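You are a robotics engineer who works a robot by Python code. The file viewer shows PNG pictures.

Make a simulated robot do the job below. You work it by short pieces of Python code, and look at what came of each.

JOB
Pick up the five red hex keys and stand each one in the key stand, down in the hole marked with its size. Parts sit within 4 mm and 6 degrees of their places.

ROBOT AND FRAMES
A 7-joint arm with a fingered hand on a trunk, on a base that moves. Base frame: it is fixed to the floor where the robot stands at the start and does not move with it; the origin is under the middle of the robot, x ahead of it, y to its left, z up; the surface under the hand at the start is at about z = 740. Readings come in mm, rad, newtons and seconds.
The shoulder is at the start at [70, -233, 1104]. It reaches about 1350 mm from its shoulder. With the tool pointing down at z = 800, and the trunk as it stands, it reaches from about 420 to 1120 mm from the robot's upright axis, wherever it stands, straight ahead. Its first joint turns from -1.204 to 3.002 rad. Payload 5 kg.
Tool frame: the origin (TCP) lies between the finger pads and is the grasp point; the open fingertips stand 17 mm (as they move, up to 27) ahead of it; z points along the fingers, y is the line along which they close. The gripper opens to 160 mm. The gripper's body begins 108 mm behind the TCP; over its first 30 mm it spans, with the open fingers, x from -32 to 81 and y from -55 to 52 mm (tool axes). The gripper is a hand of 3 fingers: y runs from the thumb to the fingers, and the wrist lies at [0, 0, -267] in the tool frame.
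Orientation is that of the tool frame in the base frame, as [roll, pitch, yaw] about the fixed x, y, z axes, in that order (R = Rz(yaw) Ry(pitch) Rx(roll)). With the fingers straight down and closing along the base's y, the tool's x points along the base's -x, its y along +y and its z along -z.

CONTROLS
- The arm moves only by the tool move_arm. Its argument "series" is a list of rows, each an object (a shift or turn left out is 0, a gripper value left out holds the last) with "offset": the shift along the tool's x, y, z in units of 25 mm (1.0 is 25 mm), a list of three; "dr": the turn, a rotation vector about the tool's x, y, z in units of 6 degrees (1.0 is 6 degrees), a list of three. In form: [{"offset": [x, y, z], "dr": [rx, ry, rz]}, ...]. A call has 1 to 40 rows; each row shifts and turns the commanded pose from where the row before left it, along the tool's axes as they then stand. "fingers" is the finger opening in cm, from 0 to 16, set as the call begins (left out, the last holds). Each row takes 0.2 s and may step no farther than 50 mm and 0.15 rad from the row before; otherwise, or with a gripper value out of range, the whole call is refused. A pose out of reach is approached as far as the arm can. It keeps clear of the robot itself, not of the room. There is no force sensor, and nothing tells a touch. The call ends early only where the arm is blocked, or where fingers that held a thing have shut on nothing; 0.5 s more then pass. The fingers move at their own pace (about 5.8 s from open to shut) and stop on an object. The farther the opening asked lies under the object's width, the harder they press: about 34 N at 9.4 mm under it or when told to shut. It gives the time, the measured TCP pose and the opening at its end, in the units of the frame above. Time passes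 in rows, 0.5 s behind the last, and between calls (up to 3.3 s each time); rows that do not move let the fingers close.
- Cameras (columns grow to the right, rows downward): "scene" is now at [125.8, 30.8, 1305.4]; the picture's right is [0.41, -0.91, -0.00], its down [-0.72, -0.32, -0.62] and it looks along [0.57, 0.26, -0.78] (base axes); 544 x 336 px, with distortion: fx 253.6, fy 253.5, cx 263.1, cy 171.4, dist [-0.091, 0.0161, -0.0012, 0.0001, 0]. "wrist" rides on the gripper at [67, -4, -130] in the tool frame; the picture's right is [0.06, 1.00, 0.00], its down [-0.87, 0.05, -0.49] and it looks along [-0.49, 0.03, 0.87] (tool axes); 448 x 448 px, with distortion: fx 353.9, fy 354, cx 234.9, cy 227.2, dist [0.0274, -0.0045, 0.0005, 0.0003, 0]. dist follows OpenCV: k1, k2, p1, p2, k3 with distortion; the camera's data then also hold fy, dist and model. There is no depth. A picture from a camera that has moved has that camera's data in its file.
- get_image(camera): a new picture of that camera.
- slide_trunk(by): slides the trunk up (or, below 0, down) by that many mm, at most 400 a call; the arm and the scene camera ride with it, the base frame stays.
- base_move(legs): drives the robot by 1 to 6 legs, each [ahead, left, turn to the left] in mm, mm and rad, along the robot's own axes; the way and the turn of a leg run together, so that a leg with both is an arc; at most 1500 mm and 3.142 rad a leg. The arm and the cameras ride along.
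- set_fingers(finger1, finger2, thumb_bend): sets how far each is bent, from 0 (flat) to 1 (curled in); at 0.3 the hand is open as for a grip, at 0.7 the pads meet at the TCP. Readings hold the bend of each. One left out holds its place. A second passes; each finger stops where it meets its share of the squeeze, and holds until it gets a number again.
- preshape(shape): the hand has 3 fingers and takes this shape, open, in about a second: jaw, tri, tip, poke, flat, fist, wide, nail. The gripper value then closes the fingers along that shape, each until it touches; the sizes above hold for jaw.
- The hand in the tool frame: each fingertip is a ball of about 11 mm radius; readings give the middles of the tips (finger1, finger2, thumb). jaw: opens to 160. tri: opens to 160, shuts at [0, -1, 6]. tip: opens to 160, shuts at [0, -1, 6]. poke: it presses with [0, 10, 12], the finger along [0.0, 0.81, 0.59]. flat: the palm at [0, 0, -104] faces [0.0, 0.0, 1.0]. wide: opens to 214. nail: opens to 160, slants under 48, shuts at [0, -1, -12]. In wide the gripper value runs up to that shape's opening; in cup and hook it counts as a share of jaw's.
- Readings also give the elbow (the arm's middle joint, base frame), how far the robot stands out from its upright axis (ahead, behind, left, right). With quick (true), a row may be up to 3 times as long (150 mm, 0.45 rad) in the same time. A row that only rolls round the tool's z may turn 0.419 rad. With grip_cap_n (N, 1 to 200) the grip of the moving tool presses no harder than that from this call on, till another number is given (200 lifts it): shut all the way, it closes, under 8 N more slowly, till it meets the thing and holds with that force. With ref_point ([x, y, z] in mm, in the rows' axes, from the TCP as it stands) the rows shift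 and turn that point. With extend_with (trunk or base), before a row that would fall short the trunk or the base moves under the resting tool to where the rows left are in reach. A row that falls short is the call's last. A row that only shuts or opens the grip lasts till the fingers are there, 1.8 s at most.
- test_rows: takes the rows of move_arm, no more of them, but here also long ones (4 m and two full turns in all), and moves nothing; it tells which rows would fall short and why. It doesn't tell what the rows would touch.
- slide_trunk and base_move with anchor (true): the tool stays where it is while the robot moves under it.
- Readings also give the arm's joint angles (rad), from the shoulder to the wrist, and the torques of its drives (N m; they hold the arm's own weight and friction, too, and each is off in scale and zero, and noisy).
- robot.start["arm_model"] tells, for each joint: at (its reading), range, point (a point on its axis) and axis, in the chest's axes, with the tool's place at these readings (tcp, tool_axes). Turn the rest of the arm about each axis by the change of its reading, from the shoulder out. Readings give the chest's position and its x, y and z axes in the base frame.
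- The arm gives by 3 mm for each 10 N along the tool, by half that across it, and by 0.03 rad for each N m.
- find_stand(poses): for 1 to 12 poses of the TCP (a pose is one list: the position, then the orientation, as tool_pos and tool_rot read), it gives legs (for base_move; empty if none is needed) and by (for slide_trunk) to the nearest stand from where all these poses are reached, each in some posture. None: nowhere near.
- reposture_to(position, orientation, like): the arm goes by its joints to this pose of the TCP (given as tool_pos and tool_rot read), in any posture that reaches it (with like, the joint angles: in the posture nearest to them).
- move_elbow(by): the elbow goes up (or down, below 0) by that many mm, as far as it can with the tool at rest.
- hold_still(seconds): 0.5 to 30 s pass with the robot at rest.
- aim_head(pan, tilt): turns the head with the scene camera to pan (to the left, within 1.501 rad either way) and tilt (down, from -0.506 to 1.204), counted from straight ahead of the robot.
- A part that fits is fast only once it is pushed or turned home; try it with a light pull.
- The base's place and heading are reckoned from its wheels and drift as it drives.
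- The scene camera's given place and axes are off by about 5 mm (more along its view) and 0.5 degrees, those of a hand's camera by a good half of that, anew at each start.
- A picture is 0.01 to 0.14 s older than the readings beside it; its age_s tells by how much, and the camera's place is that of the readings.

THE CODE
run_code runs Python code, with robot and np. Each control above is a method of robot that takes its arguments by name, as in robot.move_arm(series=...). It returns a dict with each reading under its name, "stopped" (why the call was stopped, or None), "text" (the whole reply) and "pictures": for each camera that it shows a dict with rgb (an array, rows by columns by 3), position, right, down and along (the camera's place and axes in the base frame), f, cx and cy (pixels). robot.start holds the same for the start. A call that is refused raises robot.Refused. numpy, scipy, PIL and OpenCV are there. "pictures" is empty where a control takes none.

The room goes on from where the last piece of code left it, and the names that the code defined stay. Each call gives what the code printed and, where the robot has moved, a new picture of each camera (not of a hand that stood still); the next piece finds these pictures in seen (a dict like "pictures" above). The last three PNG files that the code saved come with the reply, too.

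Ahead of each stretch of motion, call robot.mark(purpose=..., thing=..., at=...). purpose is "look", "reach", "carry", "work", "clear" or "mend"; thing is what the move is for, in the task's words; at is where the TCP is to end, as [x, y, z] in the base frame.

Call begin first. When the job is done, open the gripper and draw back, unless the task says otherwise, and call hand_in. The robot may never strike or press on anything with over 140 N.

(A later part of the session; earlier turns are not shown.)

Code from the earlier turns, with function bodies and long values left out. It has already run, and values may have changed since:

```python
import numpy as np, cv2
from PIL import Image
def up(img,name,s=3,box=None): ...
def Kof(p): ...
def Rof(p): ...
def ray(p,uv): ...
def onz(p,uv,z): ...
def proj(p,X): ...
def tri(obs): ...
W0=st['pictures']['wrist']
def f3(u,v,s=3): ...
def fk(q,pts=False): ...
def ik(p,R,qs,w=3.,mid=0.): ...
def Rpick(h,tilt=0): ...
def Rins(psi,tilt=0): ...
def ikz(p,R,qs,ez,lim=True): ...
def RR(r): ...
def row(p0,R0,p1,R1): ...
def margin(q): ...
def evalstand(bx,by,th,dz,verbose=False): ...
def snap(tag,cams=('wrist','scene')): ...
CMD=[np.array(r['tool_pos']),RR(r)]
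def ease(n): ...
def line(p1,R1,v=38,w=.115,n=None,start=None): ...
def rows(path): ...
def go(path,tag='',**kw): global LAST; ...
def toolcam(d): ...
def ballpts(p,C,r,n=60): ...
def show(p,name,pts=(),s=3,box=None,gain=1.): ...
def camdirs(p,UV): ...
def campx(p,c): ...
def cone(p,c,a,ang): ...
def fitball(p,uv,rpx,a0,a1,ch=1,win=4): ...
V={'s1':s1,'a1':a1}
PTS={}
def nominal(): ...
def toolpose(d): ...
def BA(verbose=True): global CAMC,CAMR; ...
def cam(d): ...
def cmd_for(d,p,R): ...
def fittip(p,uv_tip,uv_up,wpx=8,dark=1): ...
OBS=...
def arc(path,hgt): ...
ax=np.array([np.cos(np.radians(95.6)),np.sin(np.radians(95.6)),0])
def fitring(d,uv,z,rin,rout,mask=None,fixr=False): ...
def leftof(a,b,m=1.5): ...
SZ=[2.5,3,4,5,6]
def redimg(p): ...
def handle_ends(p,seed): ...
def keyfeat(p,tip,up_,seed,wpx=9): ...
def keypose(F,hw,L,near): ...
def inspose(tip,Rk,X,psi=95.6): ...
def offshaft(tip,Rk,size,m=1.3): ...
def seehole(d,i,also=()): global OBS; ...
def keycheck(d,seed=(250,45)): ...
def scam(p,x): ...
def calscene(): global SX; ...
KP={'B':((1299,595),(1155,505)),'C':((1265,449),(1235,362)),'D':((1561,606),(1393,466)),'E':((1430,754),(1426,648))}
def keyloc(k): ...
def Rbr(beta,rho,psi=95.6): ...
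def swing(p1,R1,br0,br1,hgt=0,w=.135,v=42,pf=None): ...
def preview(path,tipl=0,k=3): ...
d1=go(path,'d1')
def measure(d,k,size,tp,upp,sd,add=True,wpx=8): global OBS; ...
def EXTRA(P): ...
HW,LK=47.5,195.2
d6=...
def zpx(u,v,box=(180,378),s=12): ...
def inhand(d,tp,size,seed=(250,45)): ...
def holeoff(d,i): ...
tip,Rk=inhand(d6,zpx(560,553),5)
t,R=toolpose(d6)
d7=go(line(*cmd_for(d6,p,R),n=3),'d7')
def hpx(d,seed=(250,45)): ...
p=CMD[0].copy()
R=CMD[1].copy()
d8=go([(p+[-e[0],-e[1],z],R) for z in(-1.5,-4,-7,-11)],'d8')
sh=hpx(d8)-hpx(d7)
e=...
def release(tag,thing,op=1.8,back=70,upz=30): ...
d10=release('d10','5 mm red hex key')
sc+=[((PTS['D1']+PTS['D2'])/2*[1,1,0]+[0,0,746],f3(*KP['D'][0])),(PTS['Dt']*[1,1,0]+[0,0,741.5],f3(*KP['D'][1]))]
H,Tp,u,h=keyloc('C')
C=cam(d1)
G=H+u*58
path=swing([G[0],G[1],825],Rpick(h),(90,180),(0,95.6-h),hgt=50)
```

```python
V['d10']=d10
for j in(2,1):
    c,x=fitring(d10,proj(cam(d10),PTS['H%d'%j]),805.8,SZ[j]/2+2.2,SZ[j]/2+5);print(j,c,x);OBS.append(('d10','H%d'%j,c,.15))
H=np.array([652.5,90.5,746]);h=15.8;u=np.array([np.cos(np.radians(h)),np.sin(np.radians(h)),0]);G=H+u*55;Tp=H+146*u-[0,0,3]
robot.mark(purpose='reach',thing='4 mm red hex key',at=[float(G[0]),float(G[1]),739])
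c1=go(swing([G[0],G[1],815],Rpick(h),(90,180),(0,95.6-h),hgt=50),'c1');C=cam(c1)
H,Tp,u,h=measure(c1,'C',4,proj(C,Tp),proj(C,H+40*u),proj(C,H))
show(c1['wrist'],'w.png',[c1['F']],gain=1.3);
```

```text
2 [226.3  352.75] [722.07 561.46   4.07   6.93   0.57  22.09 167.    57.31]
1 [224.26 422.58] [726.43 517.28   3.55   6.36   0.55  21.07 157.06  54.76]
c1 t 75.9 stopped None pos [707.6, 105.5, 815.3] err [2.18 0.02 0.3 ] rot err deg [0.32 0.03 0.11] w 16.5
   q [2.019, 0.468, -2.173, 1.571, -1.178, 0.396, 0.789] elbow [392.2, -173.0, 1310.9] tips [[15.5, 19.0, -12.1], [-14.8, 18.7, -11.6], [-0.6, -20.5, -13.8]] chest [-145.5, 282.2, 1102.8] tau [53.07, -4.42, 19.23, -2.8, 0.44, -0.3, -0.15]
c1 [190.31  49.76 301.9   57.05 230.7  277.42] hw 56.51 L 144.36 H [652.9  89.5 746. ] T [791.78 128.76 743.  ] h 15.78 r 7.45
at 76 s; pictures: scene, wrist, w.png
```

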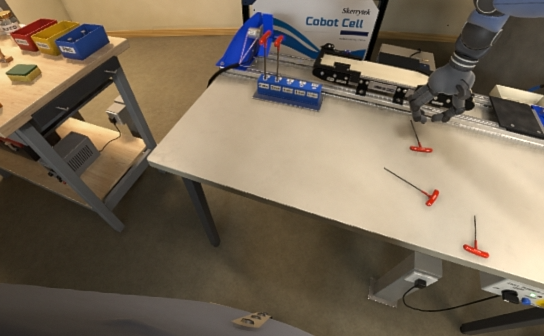

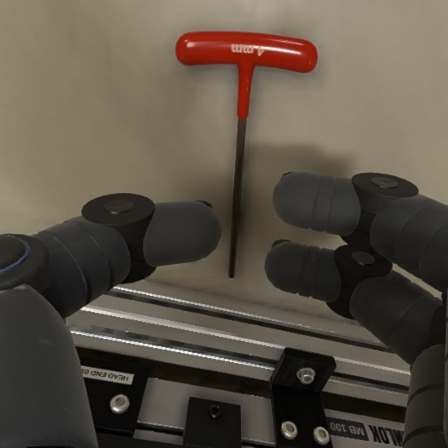

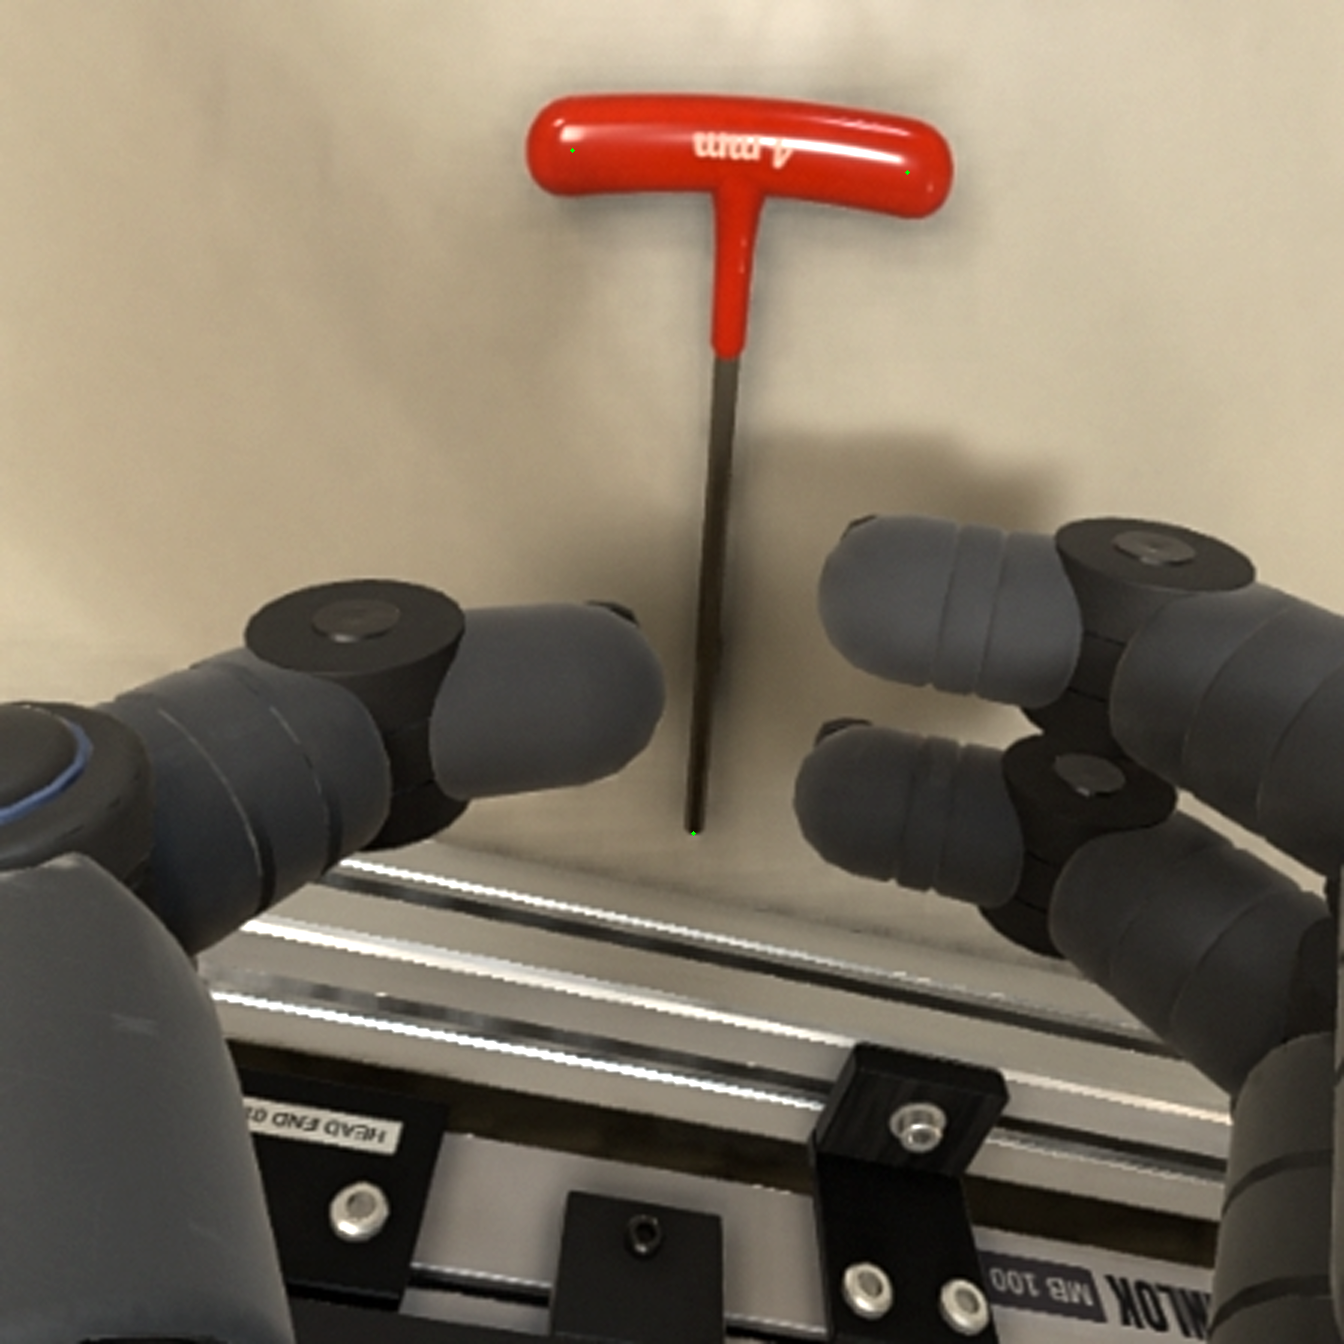

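```python
print('sleeve',np.linalg.norm(onz(cam(c1),f3(727,355),747)-H))
G=H+56*u+Rpick(h)[:,1]*.6
p,R=cmd_for(c1,[G[0],G[1],738.7],Rpick(h));print(p)
c2=go(line(p+[0,0,4],R,n=5)+[(p,R)],'c2')
C=cam(c2);H,Tp,u,h=measure(c2,'C',4,proj(C,Tp),proj(C,H+40*u),proj(C,H))
BA('CH');t,R=c2['pose'];print(t)
for n in('C1','C2','Ct'):print(n,R.T@(PTS[n]-t))
show(c2['wrist'],'w.png',[c2['F']],gain=1.5);
```

```text
sleeve 31.561461167340237
[705.14 105.16 737.7 ]
c2 t 77.5 stopped None pos [703.7, 104.8, 738.5] err [-1.44 -0.36  0.8 ] rot err deg [0.08 0.1  0.21] w 16.6
   q [1.93, 0.461, -2.194, 1.567, -1.121, 0.316, 0.805] elbow [412.6, -167.9, 1262.5] tips [[15.5, 19.0, -12.1], [-15.0, 18.9, -12.3], [-0.6, -20.5, -13.8]] chest [-145.5, 282.3, 1103.0] tau [52.82, -3.77, 19.15, -2.11, 0.51, -0.2, -0.27]
c2 [163.48  69.89 338.99  81.21 228.8  371.46] hw 56.28 L 145.05 H [651.49  89.12 746.  ] T [790.99 128.75 743.  ] h 15.86 r 7.59
cam [ 1.99 -3.26  0.36  1.33 -2.45  2.88] sd [0.29 0.37 0.31 1.8  1.47 1.55] chi2 35.0 dof 90
C1 [660.09  61.96 744.23] [0.53 0.52 2.52]
C2 [644.5  116.86 744.23] [0.42 0.75 2.52]
Ct [790.23 128.38 744.12] [1.81 0.73 1.92]
H0 [730.89 472.48 806.39] [0.5  0.43 0.75]
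H1 [726.6  516.37 806.39] [0.42 0.44 0.72]
H2 [722.31 560.25 806.39] [0.35 0.49 0.7 ]
H3 [718.01 604.13 806.39] [0.3  0.55 0.69]
H4 [713.72 648.01 806.39] [0.28 0.64 0.69]
big res [] fing [ 0.27 -0.31 -0.34 -0.09  0.04  0.02  0.32 -0.25 -0.97 -0.27 -0.34 -0.38  0.72  0.09  0.87  0.14]
[704.49 105.45 738.99]
C1 [ 54.62 -29.7   -5.  ]
C2 [54.59 27.37 -5.19]
Ct [-88.73  -1.42  -5.35]
at 77 s; pictures: scene, wrist, w.png
```

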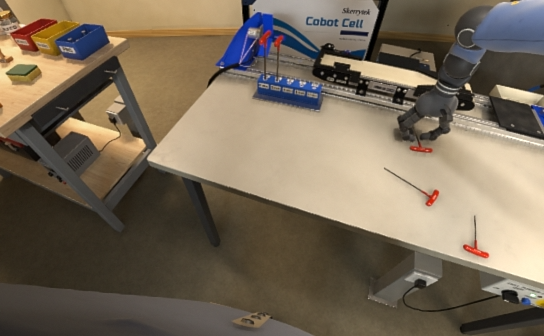

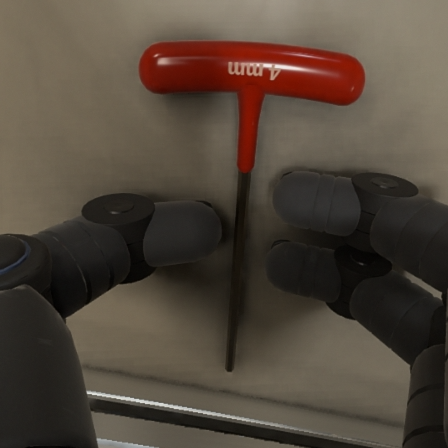

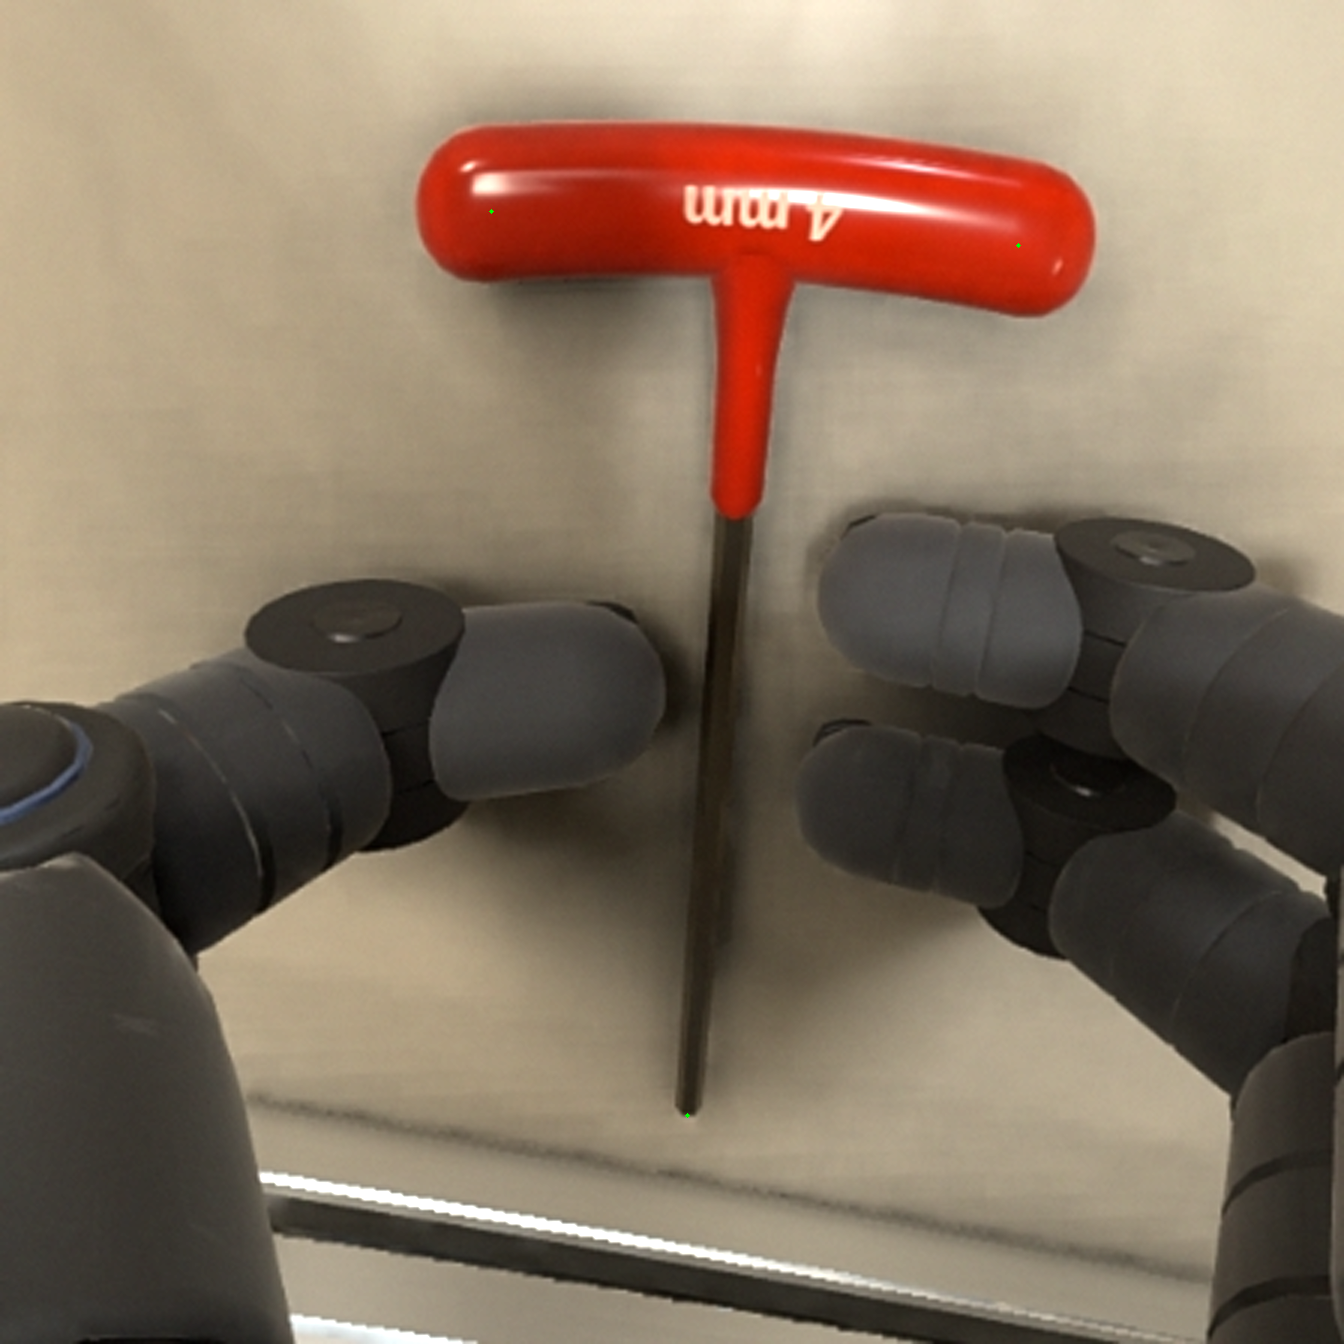

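```python
HW,LK=56.3,144.8
c3=go(line(CMD[0],CMD[1],n=1),'c3',fingers=0,grip_cap_n=8)
robot.mark(purpose='carry',thing='4 mm red hex key',at=[723,564,843])
p=CMD[0].copy();R=CMD[1].copy()
c4=go([(p+[0,0,z],R) for z in (5,13,21,29)],'c4')
Image.fromarray(np.hstack([show(x['wrist'],None,gain=1.6,box=(110,0,410,448),s=3) for x in(c3,c4)])).save('w.png')
for d in(c2,c3,c4): tip,Rk=keypose(keyfeat(d['wrist'],c2['F'][2],(244,175),(250,70),10)[0],HW,LK,2)
```

```text
c3 t 79.1 stopped None pos [703.8, 104.9, 738.7] err [-1.34 -0.26  1.  ] rot err deg [0.08 0.1  0.16] w 0.0
   q [1.93, 0.461, -2.194, 1.566, -1.121, 0.316, 0.805] elbow [410.5, -168.7, 1264.3] tips [[13.7, 9.3, -10.9], [-14.9, 8.3, -12.3], [-0.1, -10.1, -13.0]] chest [-145.6, 282.3, 1103.0] tau [51.96, -3.0, 19.86, -1.94, 0.37, -0.13, -0.29]
c4 t 80.3 stopped None pos [703.6, 106.8, 767.6] err [-1.54  1.64  0.9 ] rot err deg [0.08 0.1  0.21] w 0.0
   q [1.967, 0.461, -2.19, 1.574, -1.138, 0.344, 0.806] elbow [402.5, -169.3, 1282.9] tips [[15.0, 8.0, -12.4], [-14.9, 8.3, -12.3], [-0.1, -10.1, -13.0]] chest [-145.5, 282.9, 1103.9] tau [54.69, -2.62, 18.94, -2.44, 0.35, -0.17, -0.32]
tip [-89.92  -1.33  -2.37] rot deg [-0.24  1.76  0.03] handle [54.81 -1.26 -6.82] at x=0 [ 0.   -1.28 -5.13] res 0.01
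tip [-89.64  -0.35  -2.08] rot deg [ 1.54  1.92 -0.31] handle [55.08 -1.08 -6.93] at x=0 [ 0.   -0.8  -5.09] res 0.08
tip [-89.65  -0.84  -3.2 ] rot deg [-2.41  0.03  0.  ] handle [55.15 -0.84 -3.28] at x=0 [ 0.   -0.84 -3.25] res 0.13
at 80 s; pictures: scene, wrist, w.png
```

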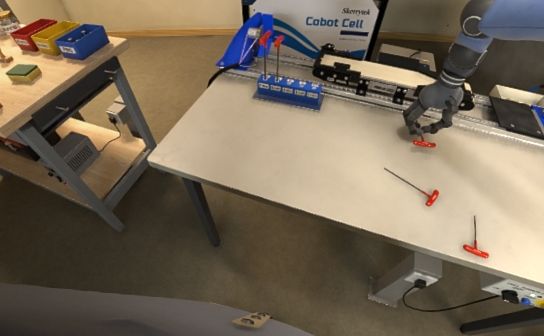

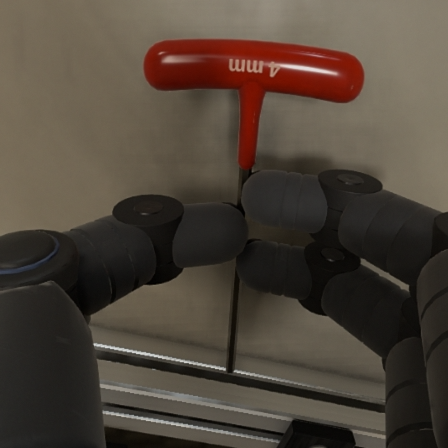

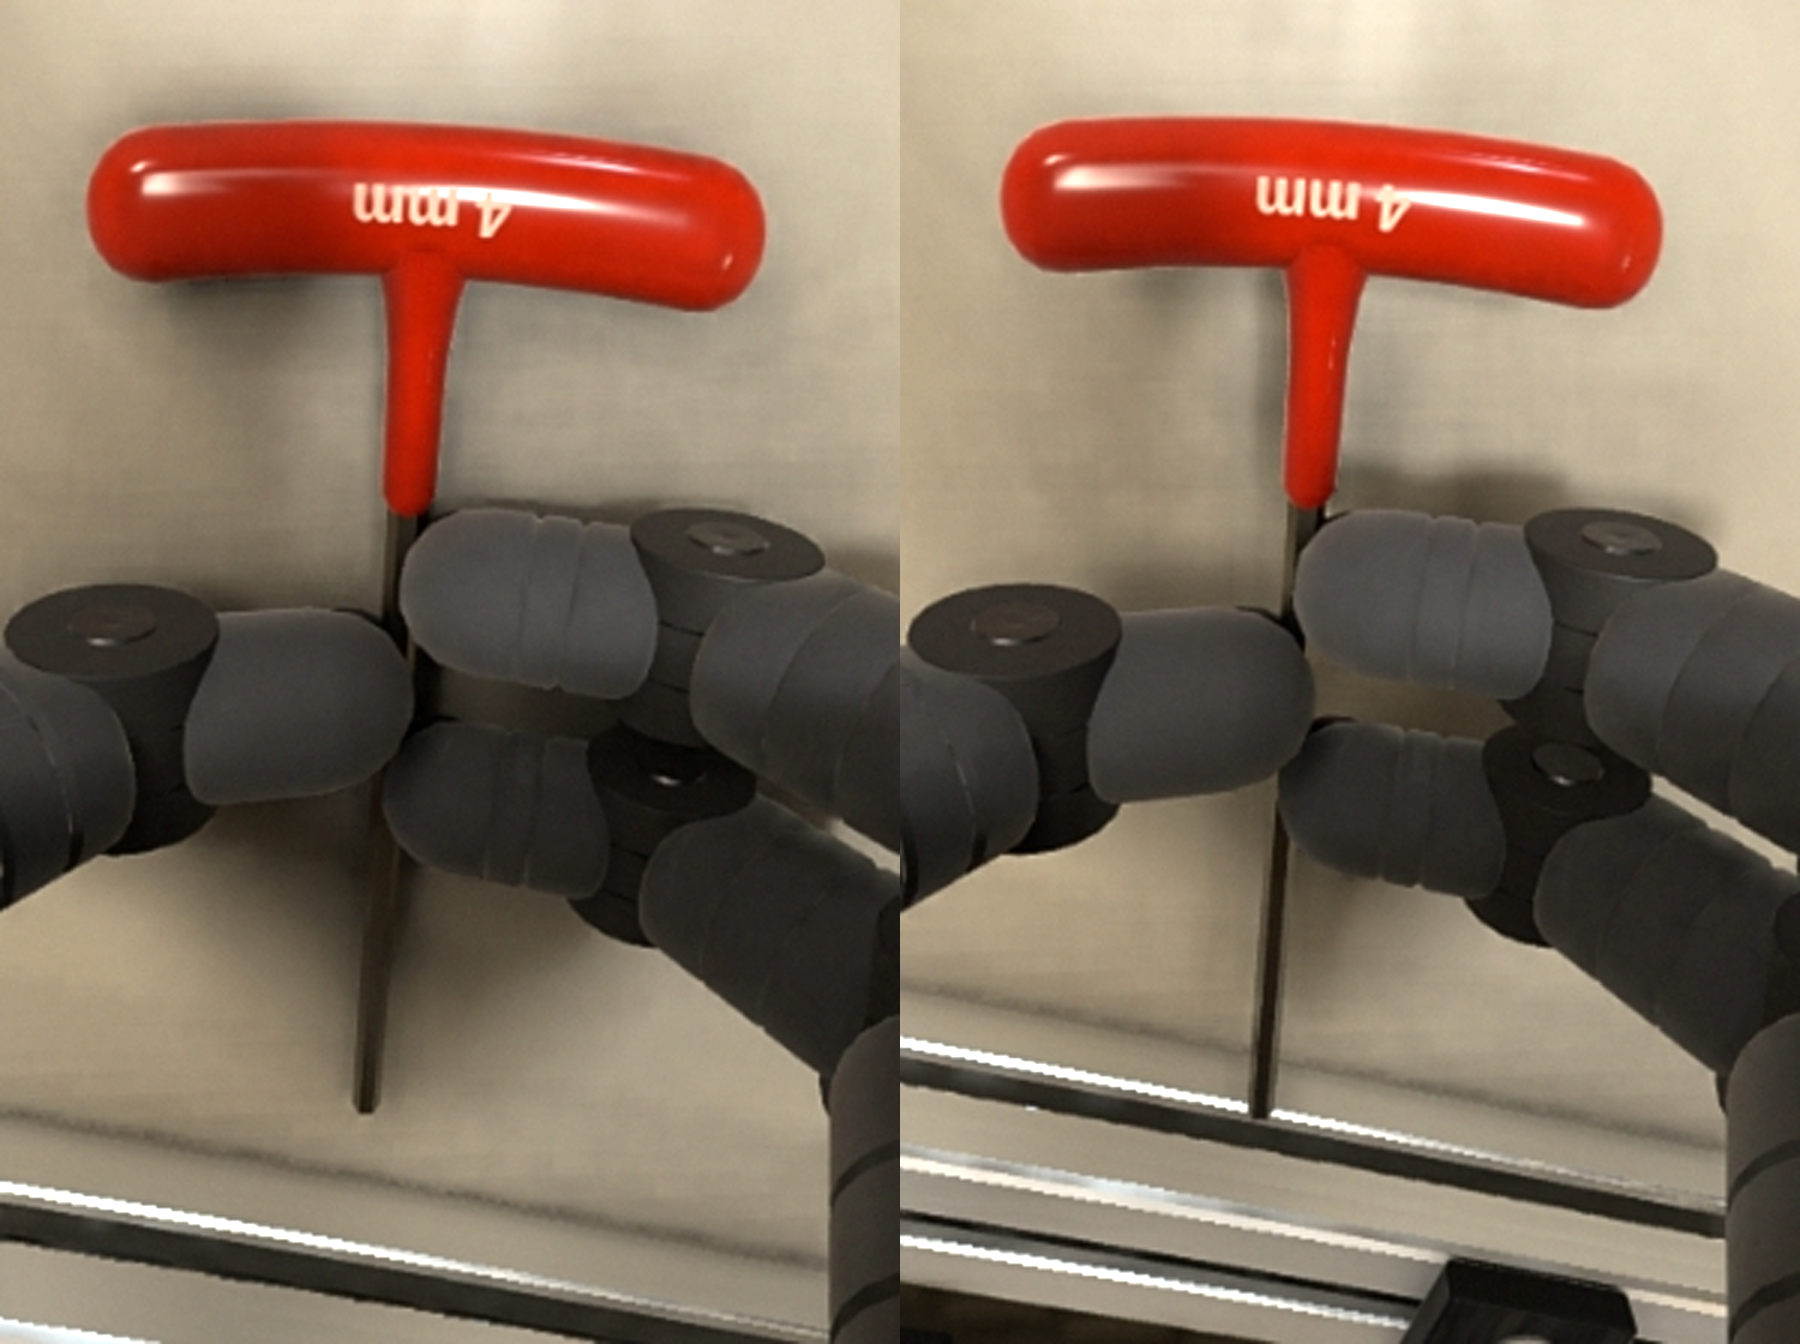

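```python
def carry(i,tag,hgt=85):
    p1,R1=inspose(tip,np.eye(3),PTS['H%d'%i]+[0,0,12]-7*ax);p3,_=inspose(tip,np.eye(3),PTS['H%d'%i]-[0,0,54])
    path=swing(p1,R1,(0,95.6-h),(90,180),hgt=hgt);preview(path,-tip[0],2)
    T=np.array([p+R@tip for p,R in path]);print('lowest tip near stand',T[T[:,1]>410,2].min(),'max x',T[:,0].max())
    tr=robot.test_rows(series=rows(path+[(p3,R1)]))['text'];print(tr)
    if tr.startswith('every') and T[T[:,1]>410,2].min()>815 and T[:,0].max()<805:
        d=go(path,tag);c=campx(W0,(tip-CAMC)@CAMR);d['box']=(180,int(c[1])-40,280,int(c[1])+30);print(d['box'])
        show(d['wrist'],'w.png',[proj(cam(d),PTS['H%d'%i])],box=d['box'],s=12,gain=1.3);return d
c5=carry(2,'c5',75)
```

```text
[705. 114. 774.] tip [793. 135. 778.] cam [623.  90. 903.] [ 1.96  0.47 -2.18  1.55 -1.13  0.36  0.83] 0.0 el [ 405. -170. 1279.] wr [ 706.  107. 1040.]
[707. 155. 808.] tip [797. 162. 812.] cam [625. 127. 937.] [ 1.94  0.5  -2.08  1.55 -1.11  0.43  0.99] 0.0 el [ 400. -187. 1272.] wr [ 712.  110. 1071.]
[709. 205. 846.] tip [798. 195. 844.] cam [629. 170. 975.] [ 1.9   0.54 -1.96  1.53 -1.07  0.5   1.21] 0.0 el [ 398. -202. 1255.] wr [ 718.  116. 1097.]
[711. 256. 879.] tip [796. 231. 864.] cam [ 637.  213. 1008.] [ 1.84  0.56 -1.84  1.52 -1.01  0.55  1.43] 0.0 el [ 400. -212. 1228.] wr [ 725.  124. 1110.]
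[713. 306. 903.] tip [791. 272. 874.] cam [ 648.  253. 1034.] [ 1.76  0.57 -1.71  1.51 -0.94  0.58  1.66] 0.0 el [ 405. -217. 1191.] wr [ 731.  136. 1108.]
[715. 356. 919.] tip [782. 318. 873.] cam [ 662.  290. 1049.] [ 1.65  0.57 -1.58  1.5  -0.86  0.59  1.89] 0.0 el [ 412. -215. 1143.] wr [ 736.  153. 1091.]
[717. 406. 926.] tip [770. 370. 863.] cam [ 679.  325. 1052.] [ 1.52  0.54 -1.46  1.48 -0.77  0.58  2.1 ] 0.0 el [ 419. -203. 1086.] wr [ 740.  176. 1059.]
[719. 456. 925.] tip [756. 428. 848.] cam [ 697.  358. 1043.] [ 1.39  0.5  -1.35  1.46 -0.68  0.58  2.28] 0.0 el [ 424. -181. 1023.] wr [ 744.  207. 1016.]
[721. 506. 918.] tip [741. 489. 832.] cam [ 716.  392. 1023.] [ 1.26  0.43 -1.24  1.41 -0.59  0.59  2.44] 0.0 el [ 424. -145.  956.] wr [747. 245. 964.]
[723. 548. 910.] tip [727. 542. 820.] cam [733. 421. 998.] [ 1.16  0.35 -1.17  1.35 -0.54  0.62  2.55] 0.0 el [ 420. -105.  902.] wr [749. 283. 918.]
[724. 557. 908.] tip [724. 553. 818.] cam [736. 427. 993.] [ 1.14  0.33 -1.15  1.34 -0.53  0.62  2.57] 0.0 el [418. -95. 892.] wr [750. 291. 908.]
lowest tip near stand 818.3930287851407 max x 798.1926816404541
every row is in reach
fingertips at the last pose, as now bent (base frame): [[731.0, 553.0, 859.0], [731.0, 553.0, 829.0], [713.0, 550.0, 844.0]]
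c5 t 84.7 stopped None pos [722.7, 556.4, 908.9] err [-0.81 -0.15  0.85] rot err deg [-0.19  0.11  0.  ] w 0.0
   q [1.148, 0.339, -1.159, 1.363, -0.515, 0.606, 2.587] elbow [419.2, -99.8, 897.1] tips [[15.0, 8.0, -12.4], [-14.9, 8.3, -12.3], [-0.1, -10.1, -13.0]] chest [-145.8, 282.9, 1101.9] tau [55.02, 1.57, 23.73, 8.35, 2.54, 0.7, -0.25]
(180, 329, 280, 399)
at 85 s; pictures: scene, wrist, w.png
```

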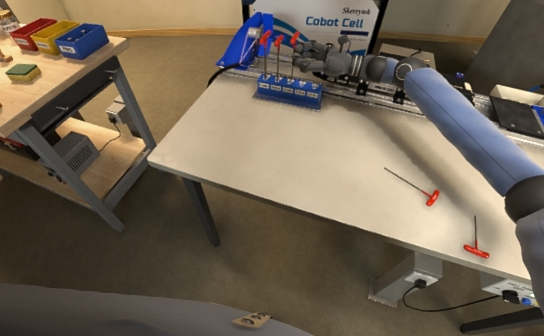

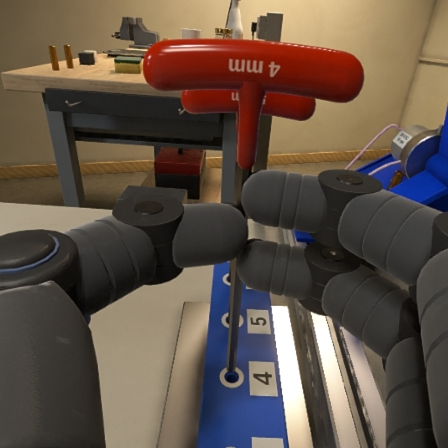

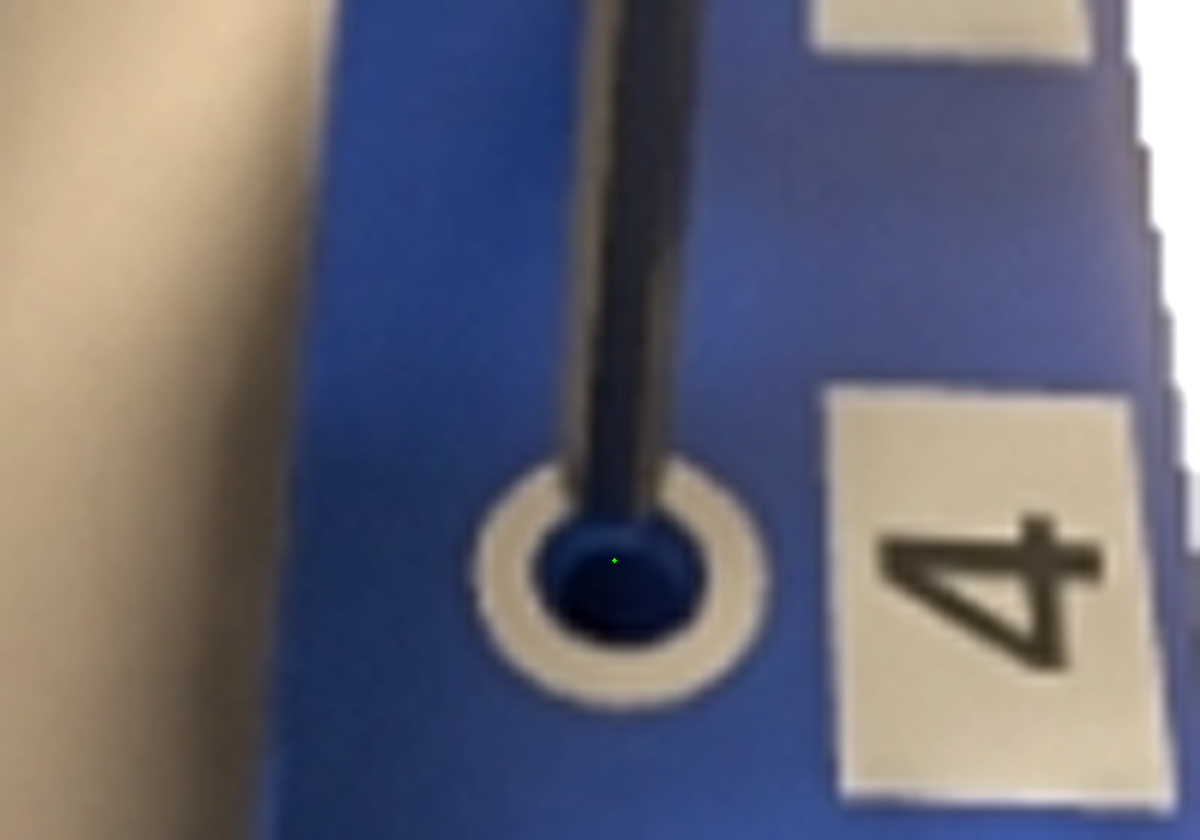

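```python
def labshift(d0,d1,c):
    def g(d): 
        a=d['wrist']['rgb'][...,1].astype(np.float32);return np.minimum(a,np.percentile(a[c[1]-9:c[1]+9,c[0]-28:c[0]+28],85))
    T=g(d0)[c[1]-9:c[1]+9,c[0]-28:c[0]+28].astype(np.float32);I=g(d1)[c[1]-29:c[1]+29,c[0]-48:c[0]+48].astype(np.float32)
    m=cv2.matchTemplate(cv2.resize(I,None,fx=4,fy=4),cv2.resize(T,None,fx=4,fy=4),cv2.TM_CCOEFF_NORMED);_,v,_,l=cv2.minMaxLoc(m)
    s=np.array(l)/4-20;print('label shift',s,round(v,2));return s
s=labshift(c4,c5,(254,67))
F=np.vstack([hpx(c4,(250,70))+s,zpx(611,519,c5['box'])]);tip,Rk=keypose(F,HW,LK,2)
def tomouth(d,i,tag):
    e=holeoff(d,i);t,R=toolpose(d);p,R=inspose(tip,Rk,t+R@tip-e+[0,0,3]-.3*ax)
    n=go(line(*cmd_for(d,p,R),n=3),tag);n['box']=d['box'];e=holeoff(n,i)
    show(n['wrist'],'w.png',box=d['box'],s=12,gain=1.3);show(n['scene'],'s.png',box=(255,45,335,105),s=12);return n,e
c6,e=tomouth(c5,2,'c6')
```

```text
label shift [-0.25  0.25] 0.91
tip [-89.71  -0.31  -2.74] rot deg [-5.43  0.29 -0.36] handle [55.08 -1.25 -3.44] at x=0 [ 0.   -0.89 -3.17] res 0.28
ring [231.3  376.38] [722.71 559.52   4.04   6.88   0.6 ] tip - hole [-0.34 -5.9  13.78] lean deg [-0.25 -0.15]
c6 t 85.5 stopped None pos [721.8, 563.2, 899.1] err [-2.48  0.82  1.84] rot err deg [-0.07 -0.23  0.17] w 0.0
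   q [1.141, 0.328, -1.164, 1.347, -0.513, 0.607, 2.571] elbow [420.5, -93.4, 892.0] tips [[15.0, 8.0, -12.4], [-14.9, 8.3, -12.3], [-0.1, -10.1, -13.0]] chest [-145.8, 282.9, 1101.9] tau [56.68, 0.46, 22.47, 8.79, 2.65, 0.69, -0.29]
ring [229.72 373.75] [721.42 559.79   4.05   6.84   0.54] tip - hole [0.34 0.66 3.33] lean deg [-0.33 -0.11]
at 86 s; pictures: scene, wrist, w.png, s.png
```

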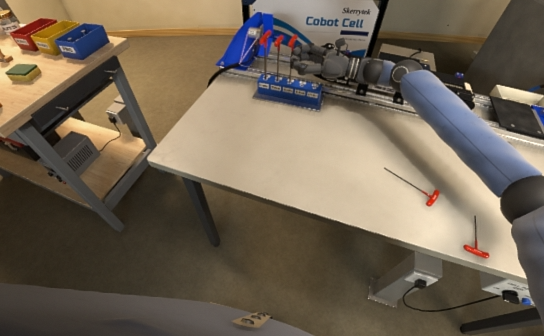

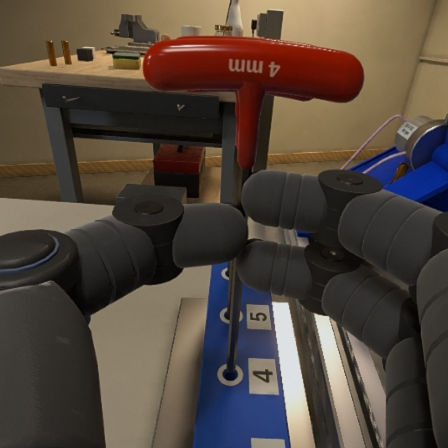

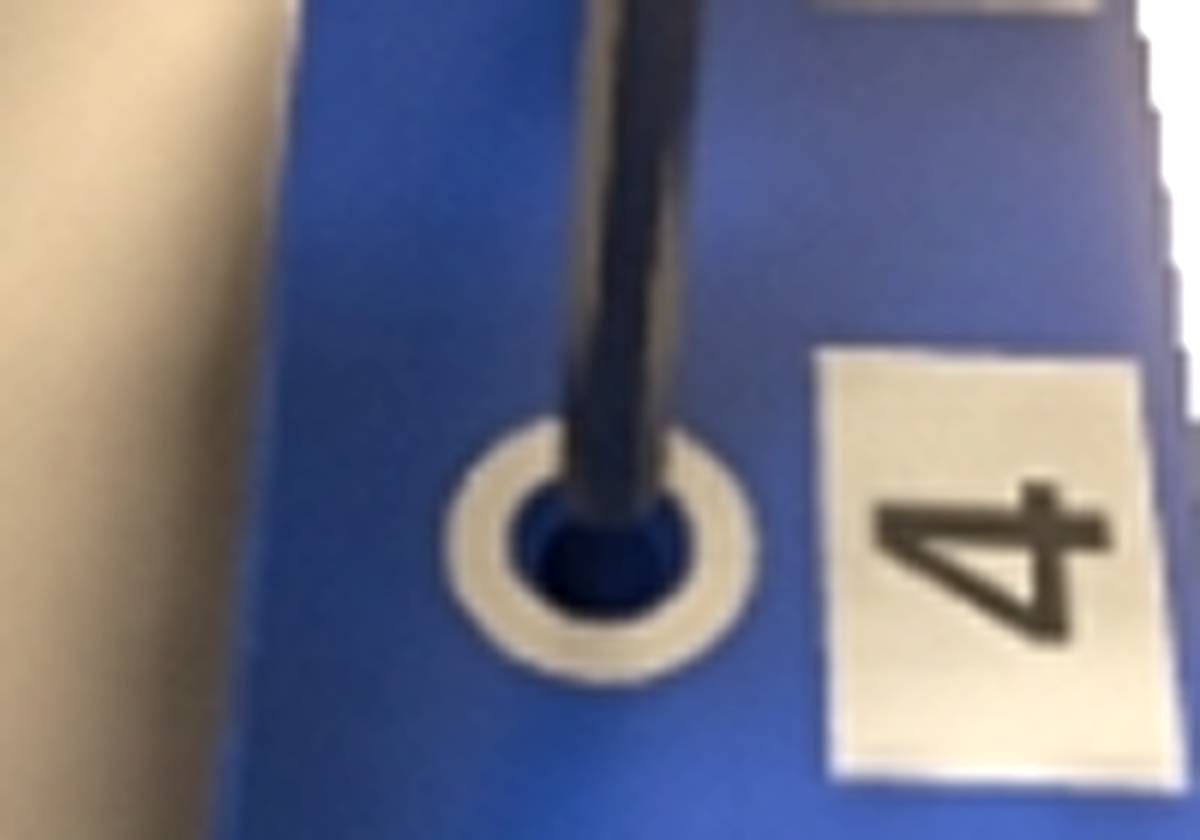

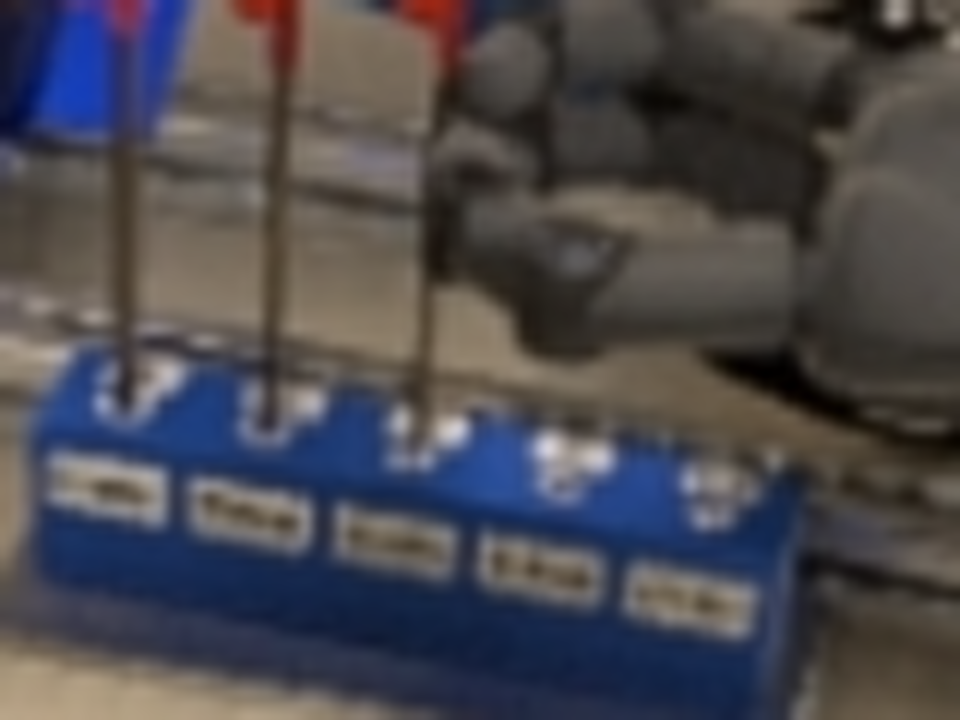

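```python
def insert(d,e,i,lab,tags,depth):
    p=CMD[0].copy();R=CMD[1].copy()
    n=go([(p+[-e[0],-e[1],z],R) for z in(-1.5,-4,-7,-11)],tags[0]);s=labshift(d,n,lab);e=holeoff(n,i)
    show(n['wrist'],'w.png',box=d['box'],s=12,gain=1.3)
    if np.abs(s).max()<1.6 and e[2]<-5:
        n=go(line(CMD[0]+[-e[0]*.7,-e[1]*.7+.7,-depth-e[2]],CMD[1],n=8),tags[1]);labshift(d,n,lab)
        t,R=toolpose(n);print('tip - hole',t+R@tip-PTS['H%d'%i]);show(n['wrist'],'k.png',gain=1.2)
    return n
c8=insert(c6,e,2,(254,67),('c7','c8'),50.5)
```

```text
c7 t 86.8 stopped None pos [723.1, 561.8, 891.0] err [-0.84  0.08  4.74] rot err deg [ 0.05 -0.25  0.17] w 0.0
   q [1.133, 0.325, -1.168, 1.337, -0.511, 0.614, 2.559] elbow [420.1, -91.4, 886.9] tips [[15.0, 8.0, -12.4], [-14.9, 8.3, -12.3], [-0.1, -10.1, -13.0]] chest [-147.1, 283.4, 1102.9] tau [52.71, 2.44, 20.0, 7.5, 1.45, 0.07, -0.33]
label shift [  2.75 -12.  ] 0.61
ring [229.12 360.  ] [721.68 560.5    4.19   6.91   0.53] tip - hole [ 1.3  -1.28 -4.86] lean deg [-0.34 -0.2 ]
at 87 s; pictures: scene, wrist, w.png
```

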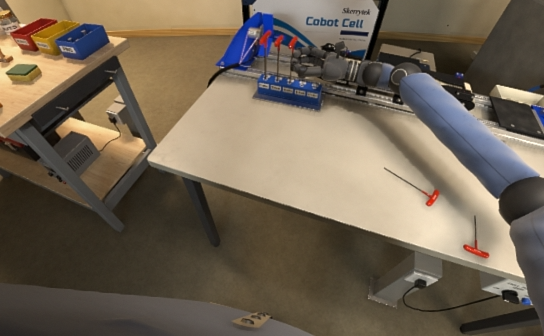

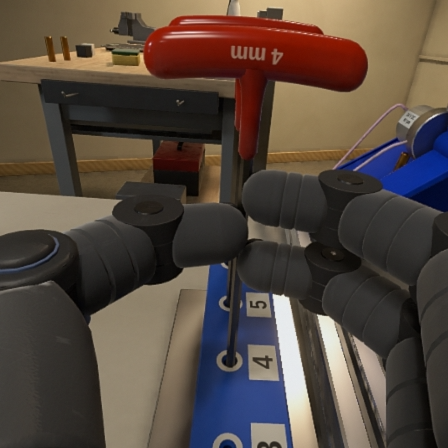

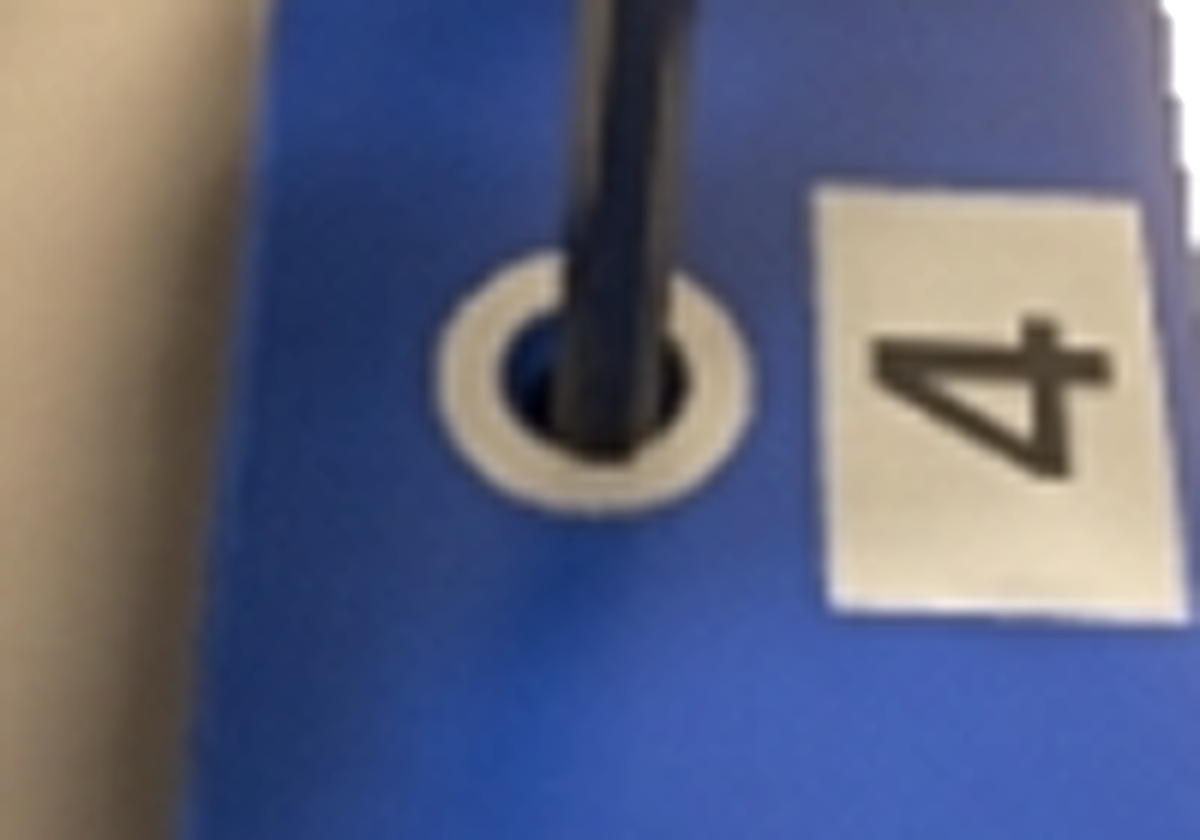

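```python
c7=c8;q=redimg(c7['wrist'])
e1=fitball(q,(169,54),24,95,250,win=5);e2=fitball(q,(342,67),24,-70,95,win=5);print(e1[0],e2[0])
tip,Rk=keypose(np.array([e1[0],e2[0],zpx(603,462,c5['box'])]),HW,LK,2)
e=holeoff(c7,2);ZB=e[2];print('height bias',ZB)
C=cam(c7);z=PTS['H2'][2];off=onz(C,zpx(603,462,c5['box']),z)+2*ax-onz(C,(229.12,360.),z);print('offset in contact',off)
robot.mark(purpose='mend',thing='4 mm red hex key',at=[723,564,892])
p=CMD[0].copy();R=CMD[1].copy()
c9=go([(p+[0,0,5],R),(p+[-off[0]/2,-off[1]/2,6],R),(p+[-off[0],-off[1],6],R)],'c9');c9['box']=c5['box']
labshift(c7,c9,(257,55));e=holeoff(c9,2)
show(c9['wrist'],'w.png',box=c5['box'],s=12,gain=1.3);
```

```text
[166.17  54.52] [341.92  67.25]
tip [-85.89  -0.9   -2.88] rot deg [-4.81  0.68 -0.05] handle [58.9  -1.09 -4.59] at x=0 [ 0.   -1.01 -3.9 ] res 0.25
ring [229.08 359.94] [721.65 560.54   4.16   6.9    0.53] tip - hole [ 0.76 -1.5  -1.04] lean deg [-0.01 -0.58]
height bias -1.03697343024146
offset in contact [ 0.65 -2.33  0.  ]
c9 t 87.6 stopped None pos [723.1, 565.6, 893.5] err [-0.19  1.55  1.24] rot err deg [-0.06 -0.21  0.06] w 0.0
   q [1.136, 0.323, -1.164, 1.342, -0.515, 0.607, 2.562] elbow [417.6, -89.4, 885.2] tips [[15.0, 8.0, -12.4], [-14.9, 8.3, -12.3], [-0.1, -10.1, -13.0]] chest [-146.8, 283.9, 1102.1] tau [55.48, 0.23, 22.35, 9.02, 2.44, 0.72, -0.34]
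label shift [-0.75 -1.  ] 0.99
ring [229.58 369.68] [722.63 560.22   4.09   6.89   0.6 ] tip - hole [-0.09  2.44  1.5 ] lean deg [ 0.03 -0.47]
at 88 s; pictures: scene, wrist, w.png
```

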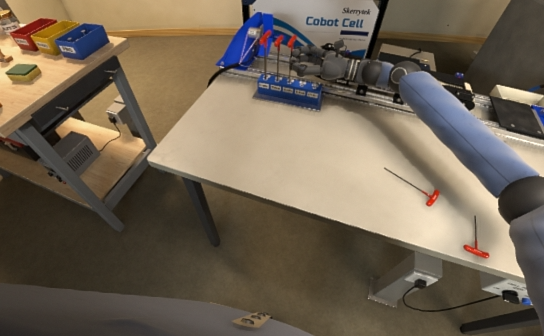

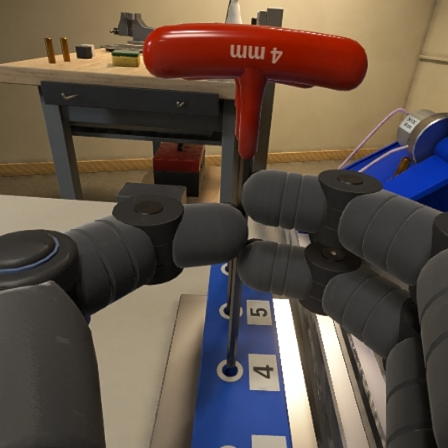

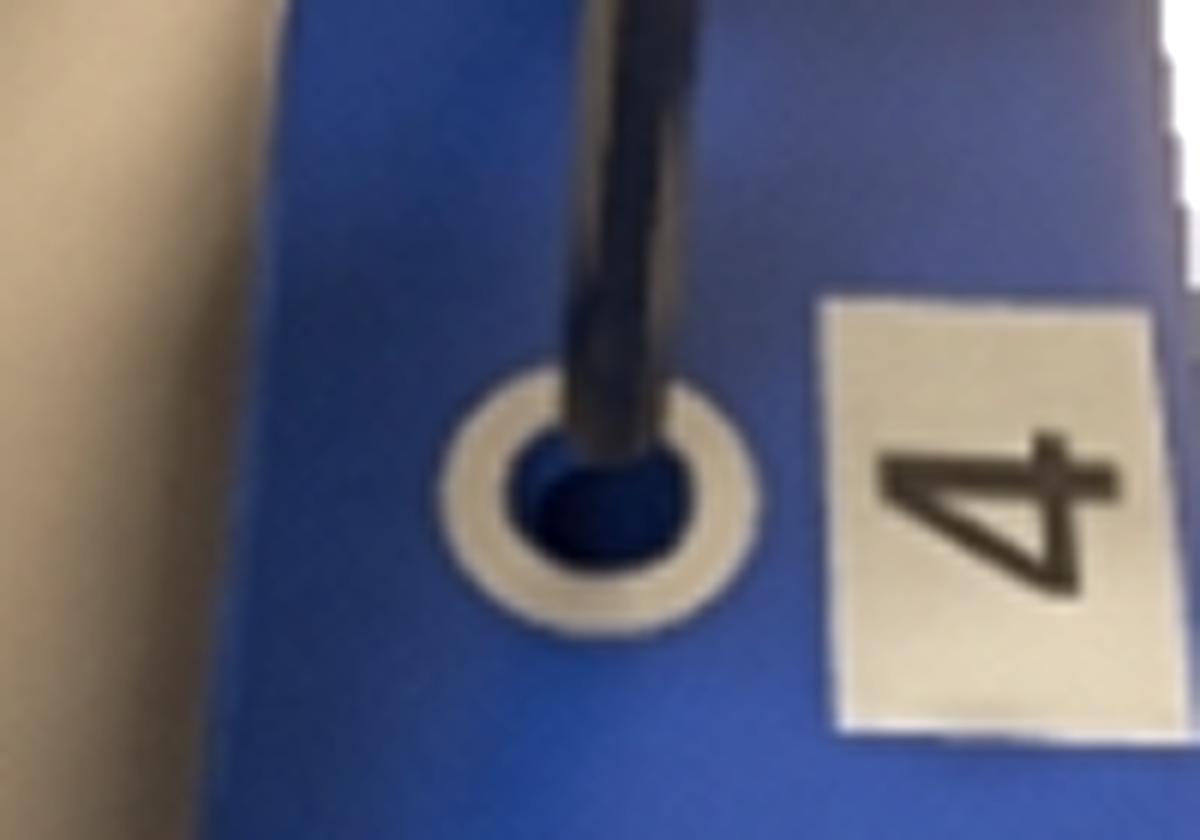

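```python
robot.mark(purpose='carry',thing='4 mm red hex key',at=[723,564,845])
p=CMD[0].copy();R=CMD[1].copy()
c10=go([(p+[-.2,-.5,z],R) for z in(-1.5,-3.5,-6)],'c10');c10['box']=c5['box']
labshift(c9,c10,(257,55));e=holeoff(c10,2)
show(c10['wrist'],'w.png',box=c5['box'],s=12,gain=1.3);
```

```text
c10 t 88.5 stopped None pos [721.4, 564.1, 887.1] err [-1.69  0.55  0.84] rot err deg [-0.01 -0.21 -0.  ] w 0.0
   q [1.129, 0.323, -1.166, 1.34, -0.515, 0.609, 2.555] elbow [414.2, -90.5, 882.3] tips [[15.0, 8.0, -12.4], [-14.9, 8.3, -12.3], [-0.1, -10.1, -13.0]] chest [-146.8, 283.8, 1102.1] tau [56.42, 0.65, 22.99, 8.8, 2.41, 0.98, -0.13]
label shift [-1.25  0.  ] 0.99
ring [232.49 359.59] [721.92 559.82   4.01   6.87   0.51] tip - hole [-1.12  0.92 -4.51] lean deg [ 0.03 -0.55]
at 89 s; pictures: scene, wrist, w.png
```

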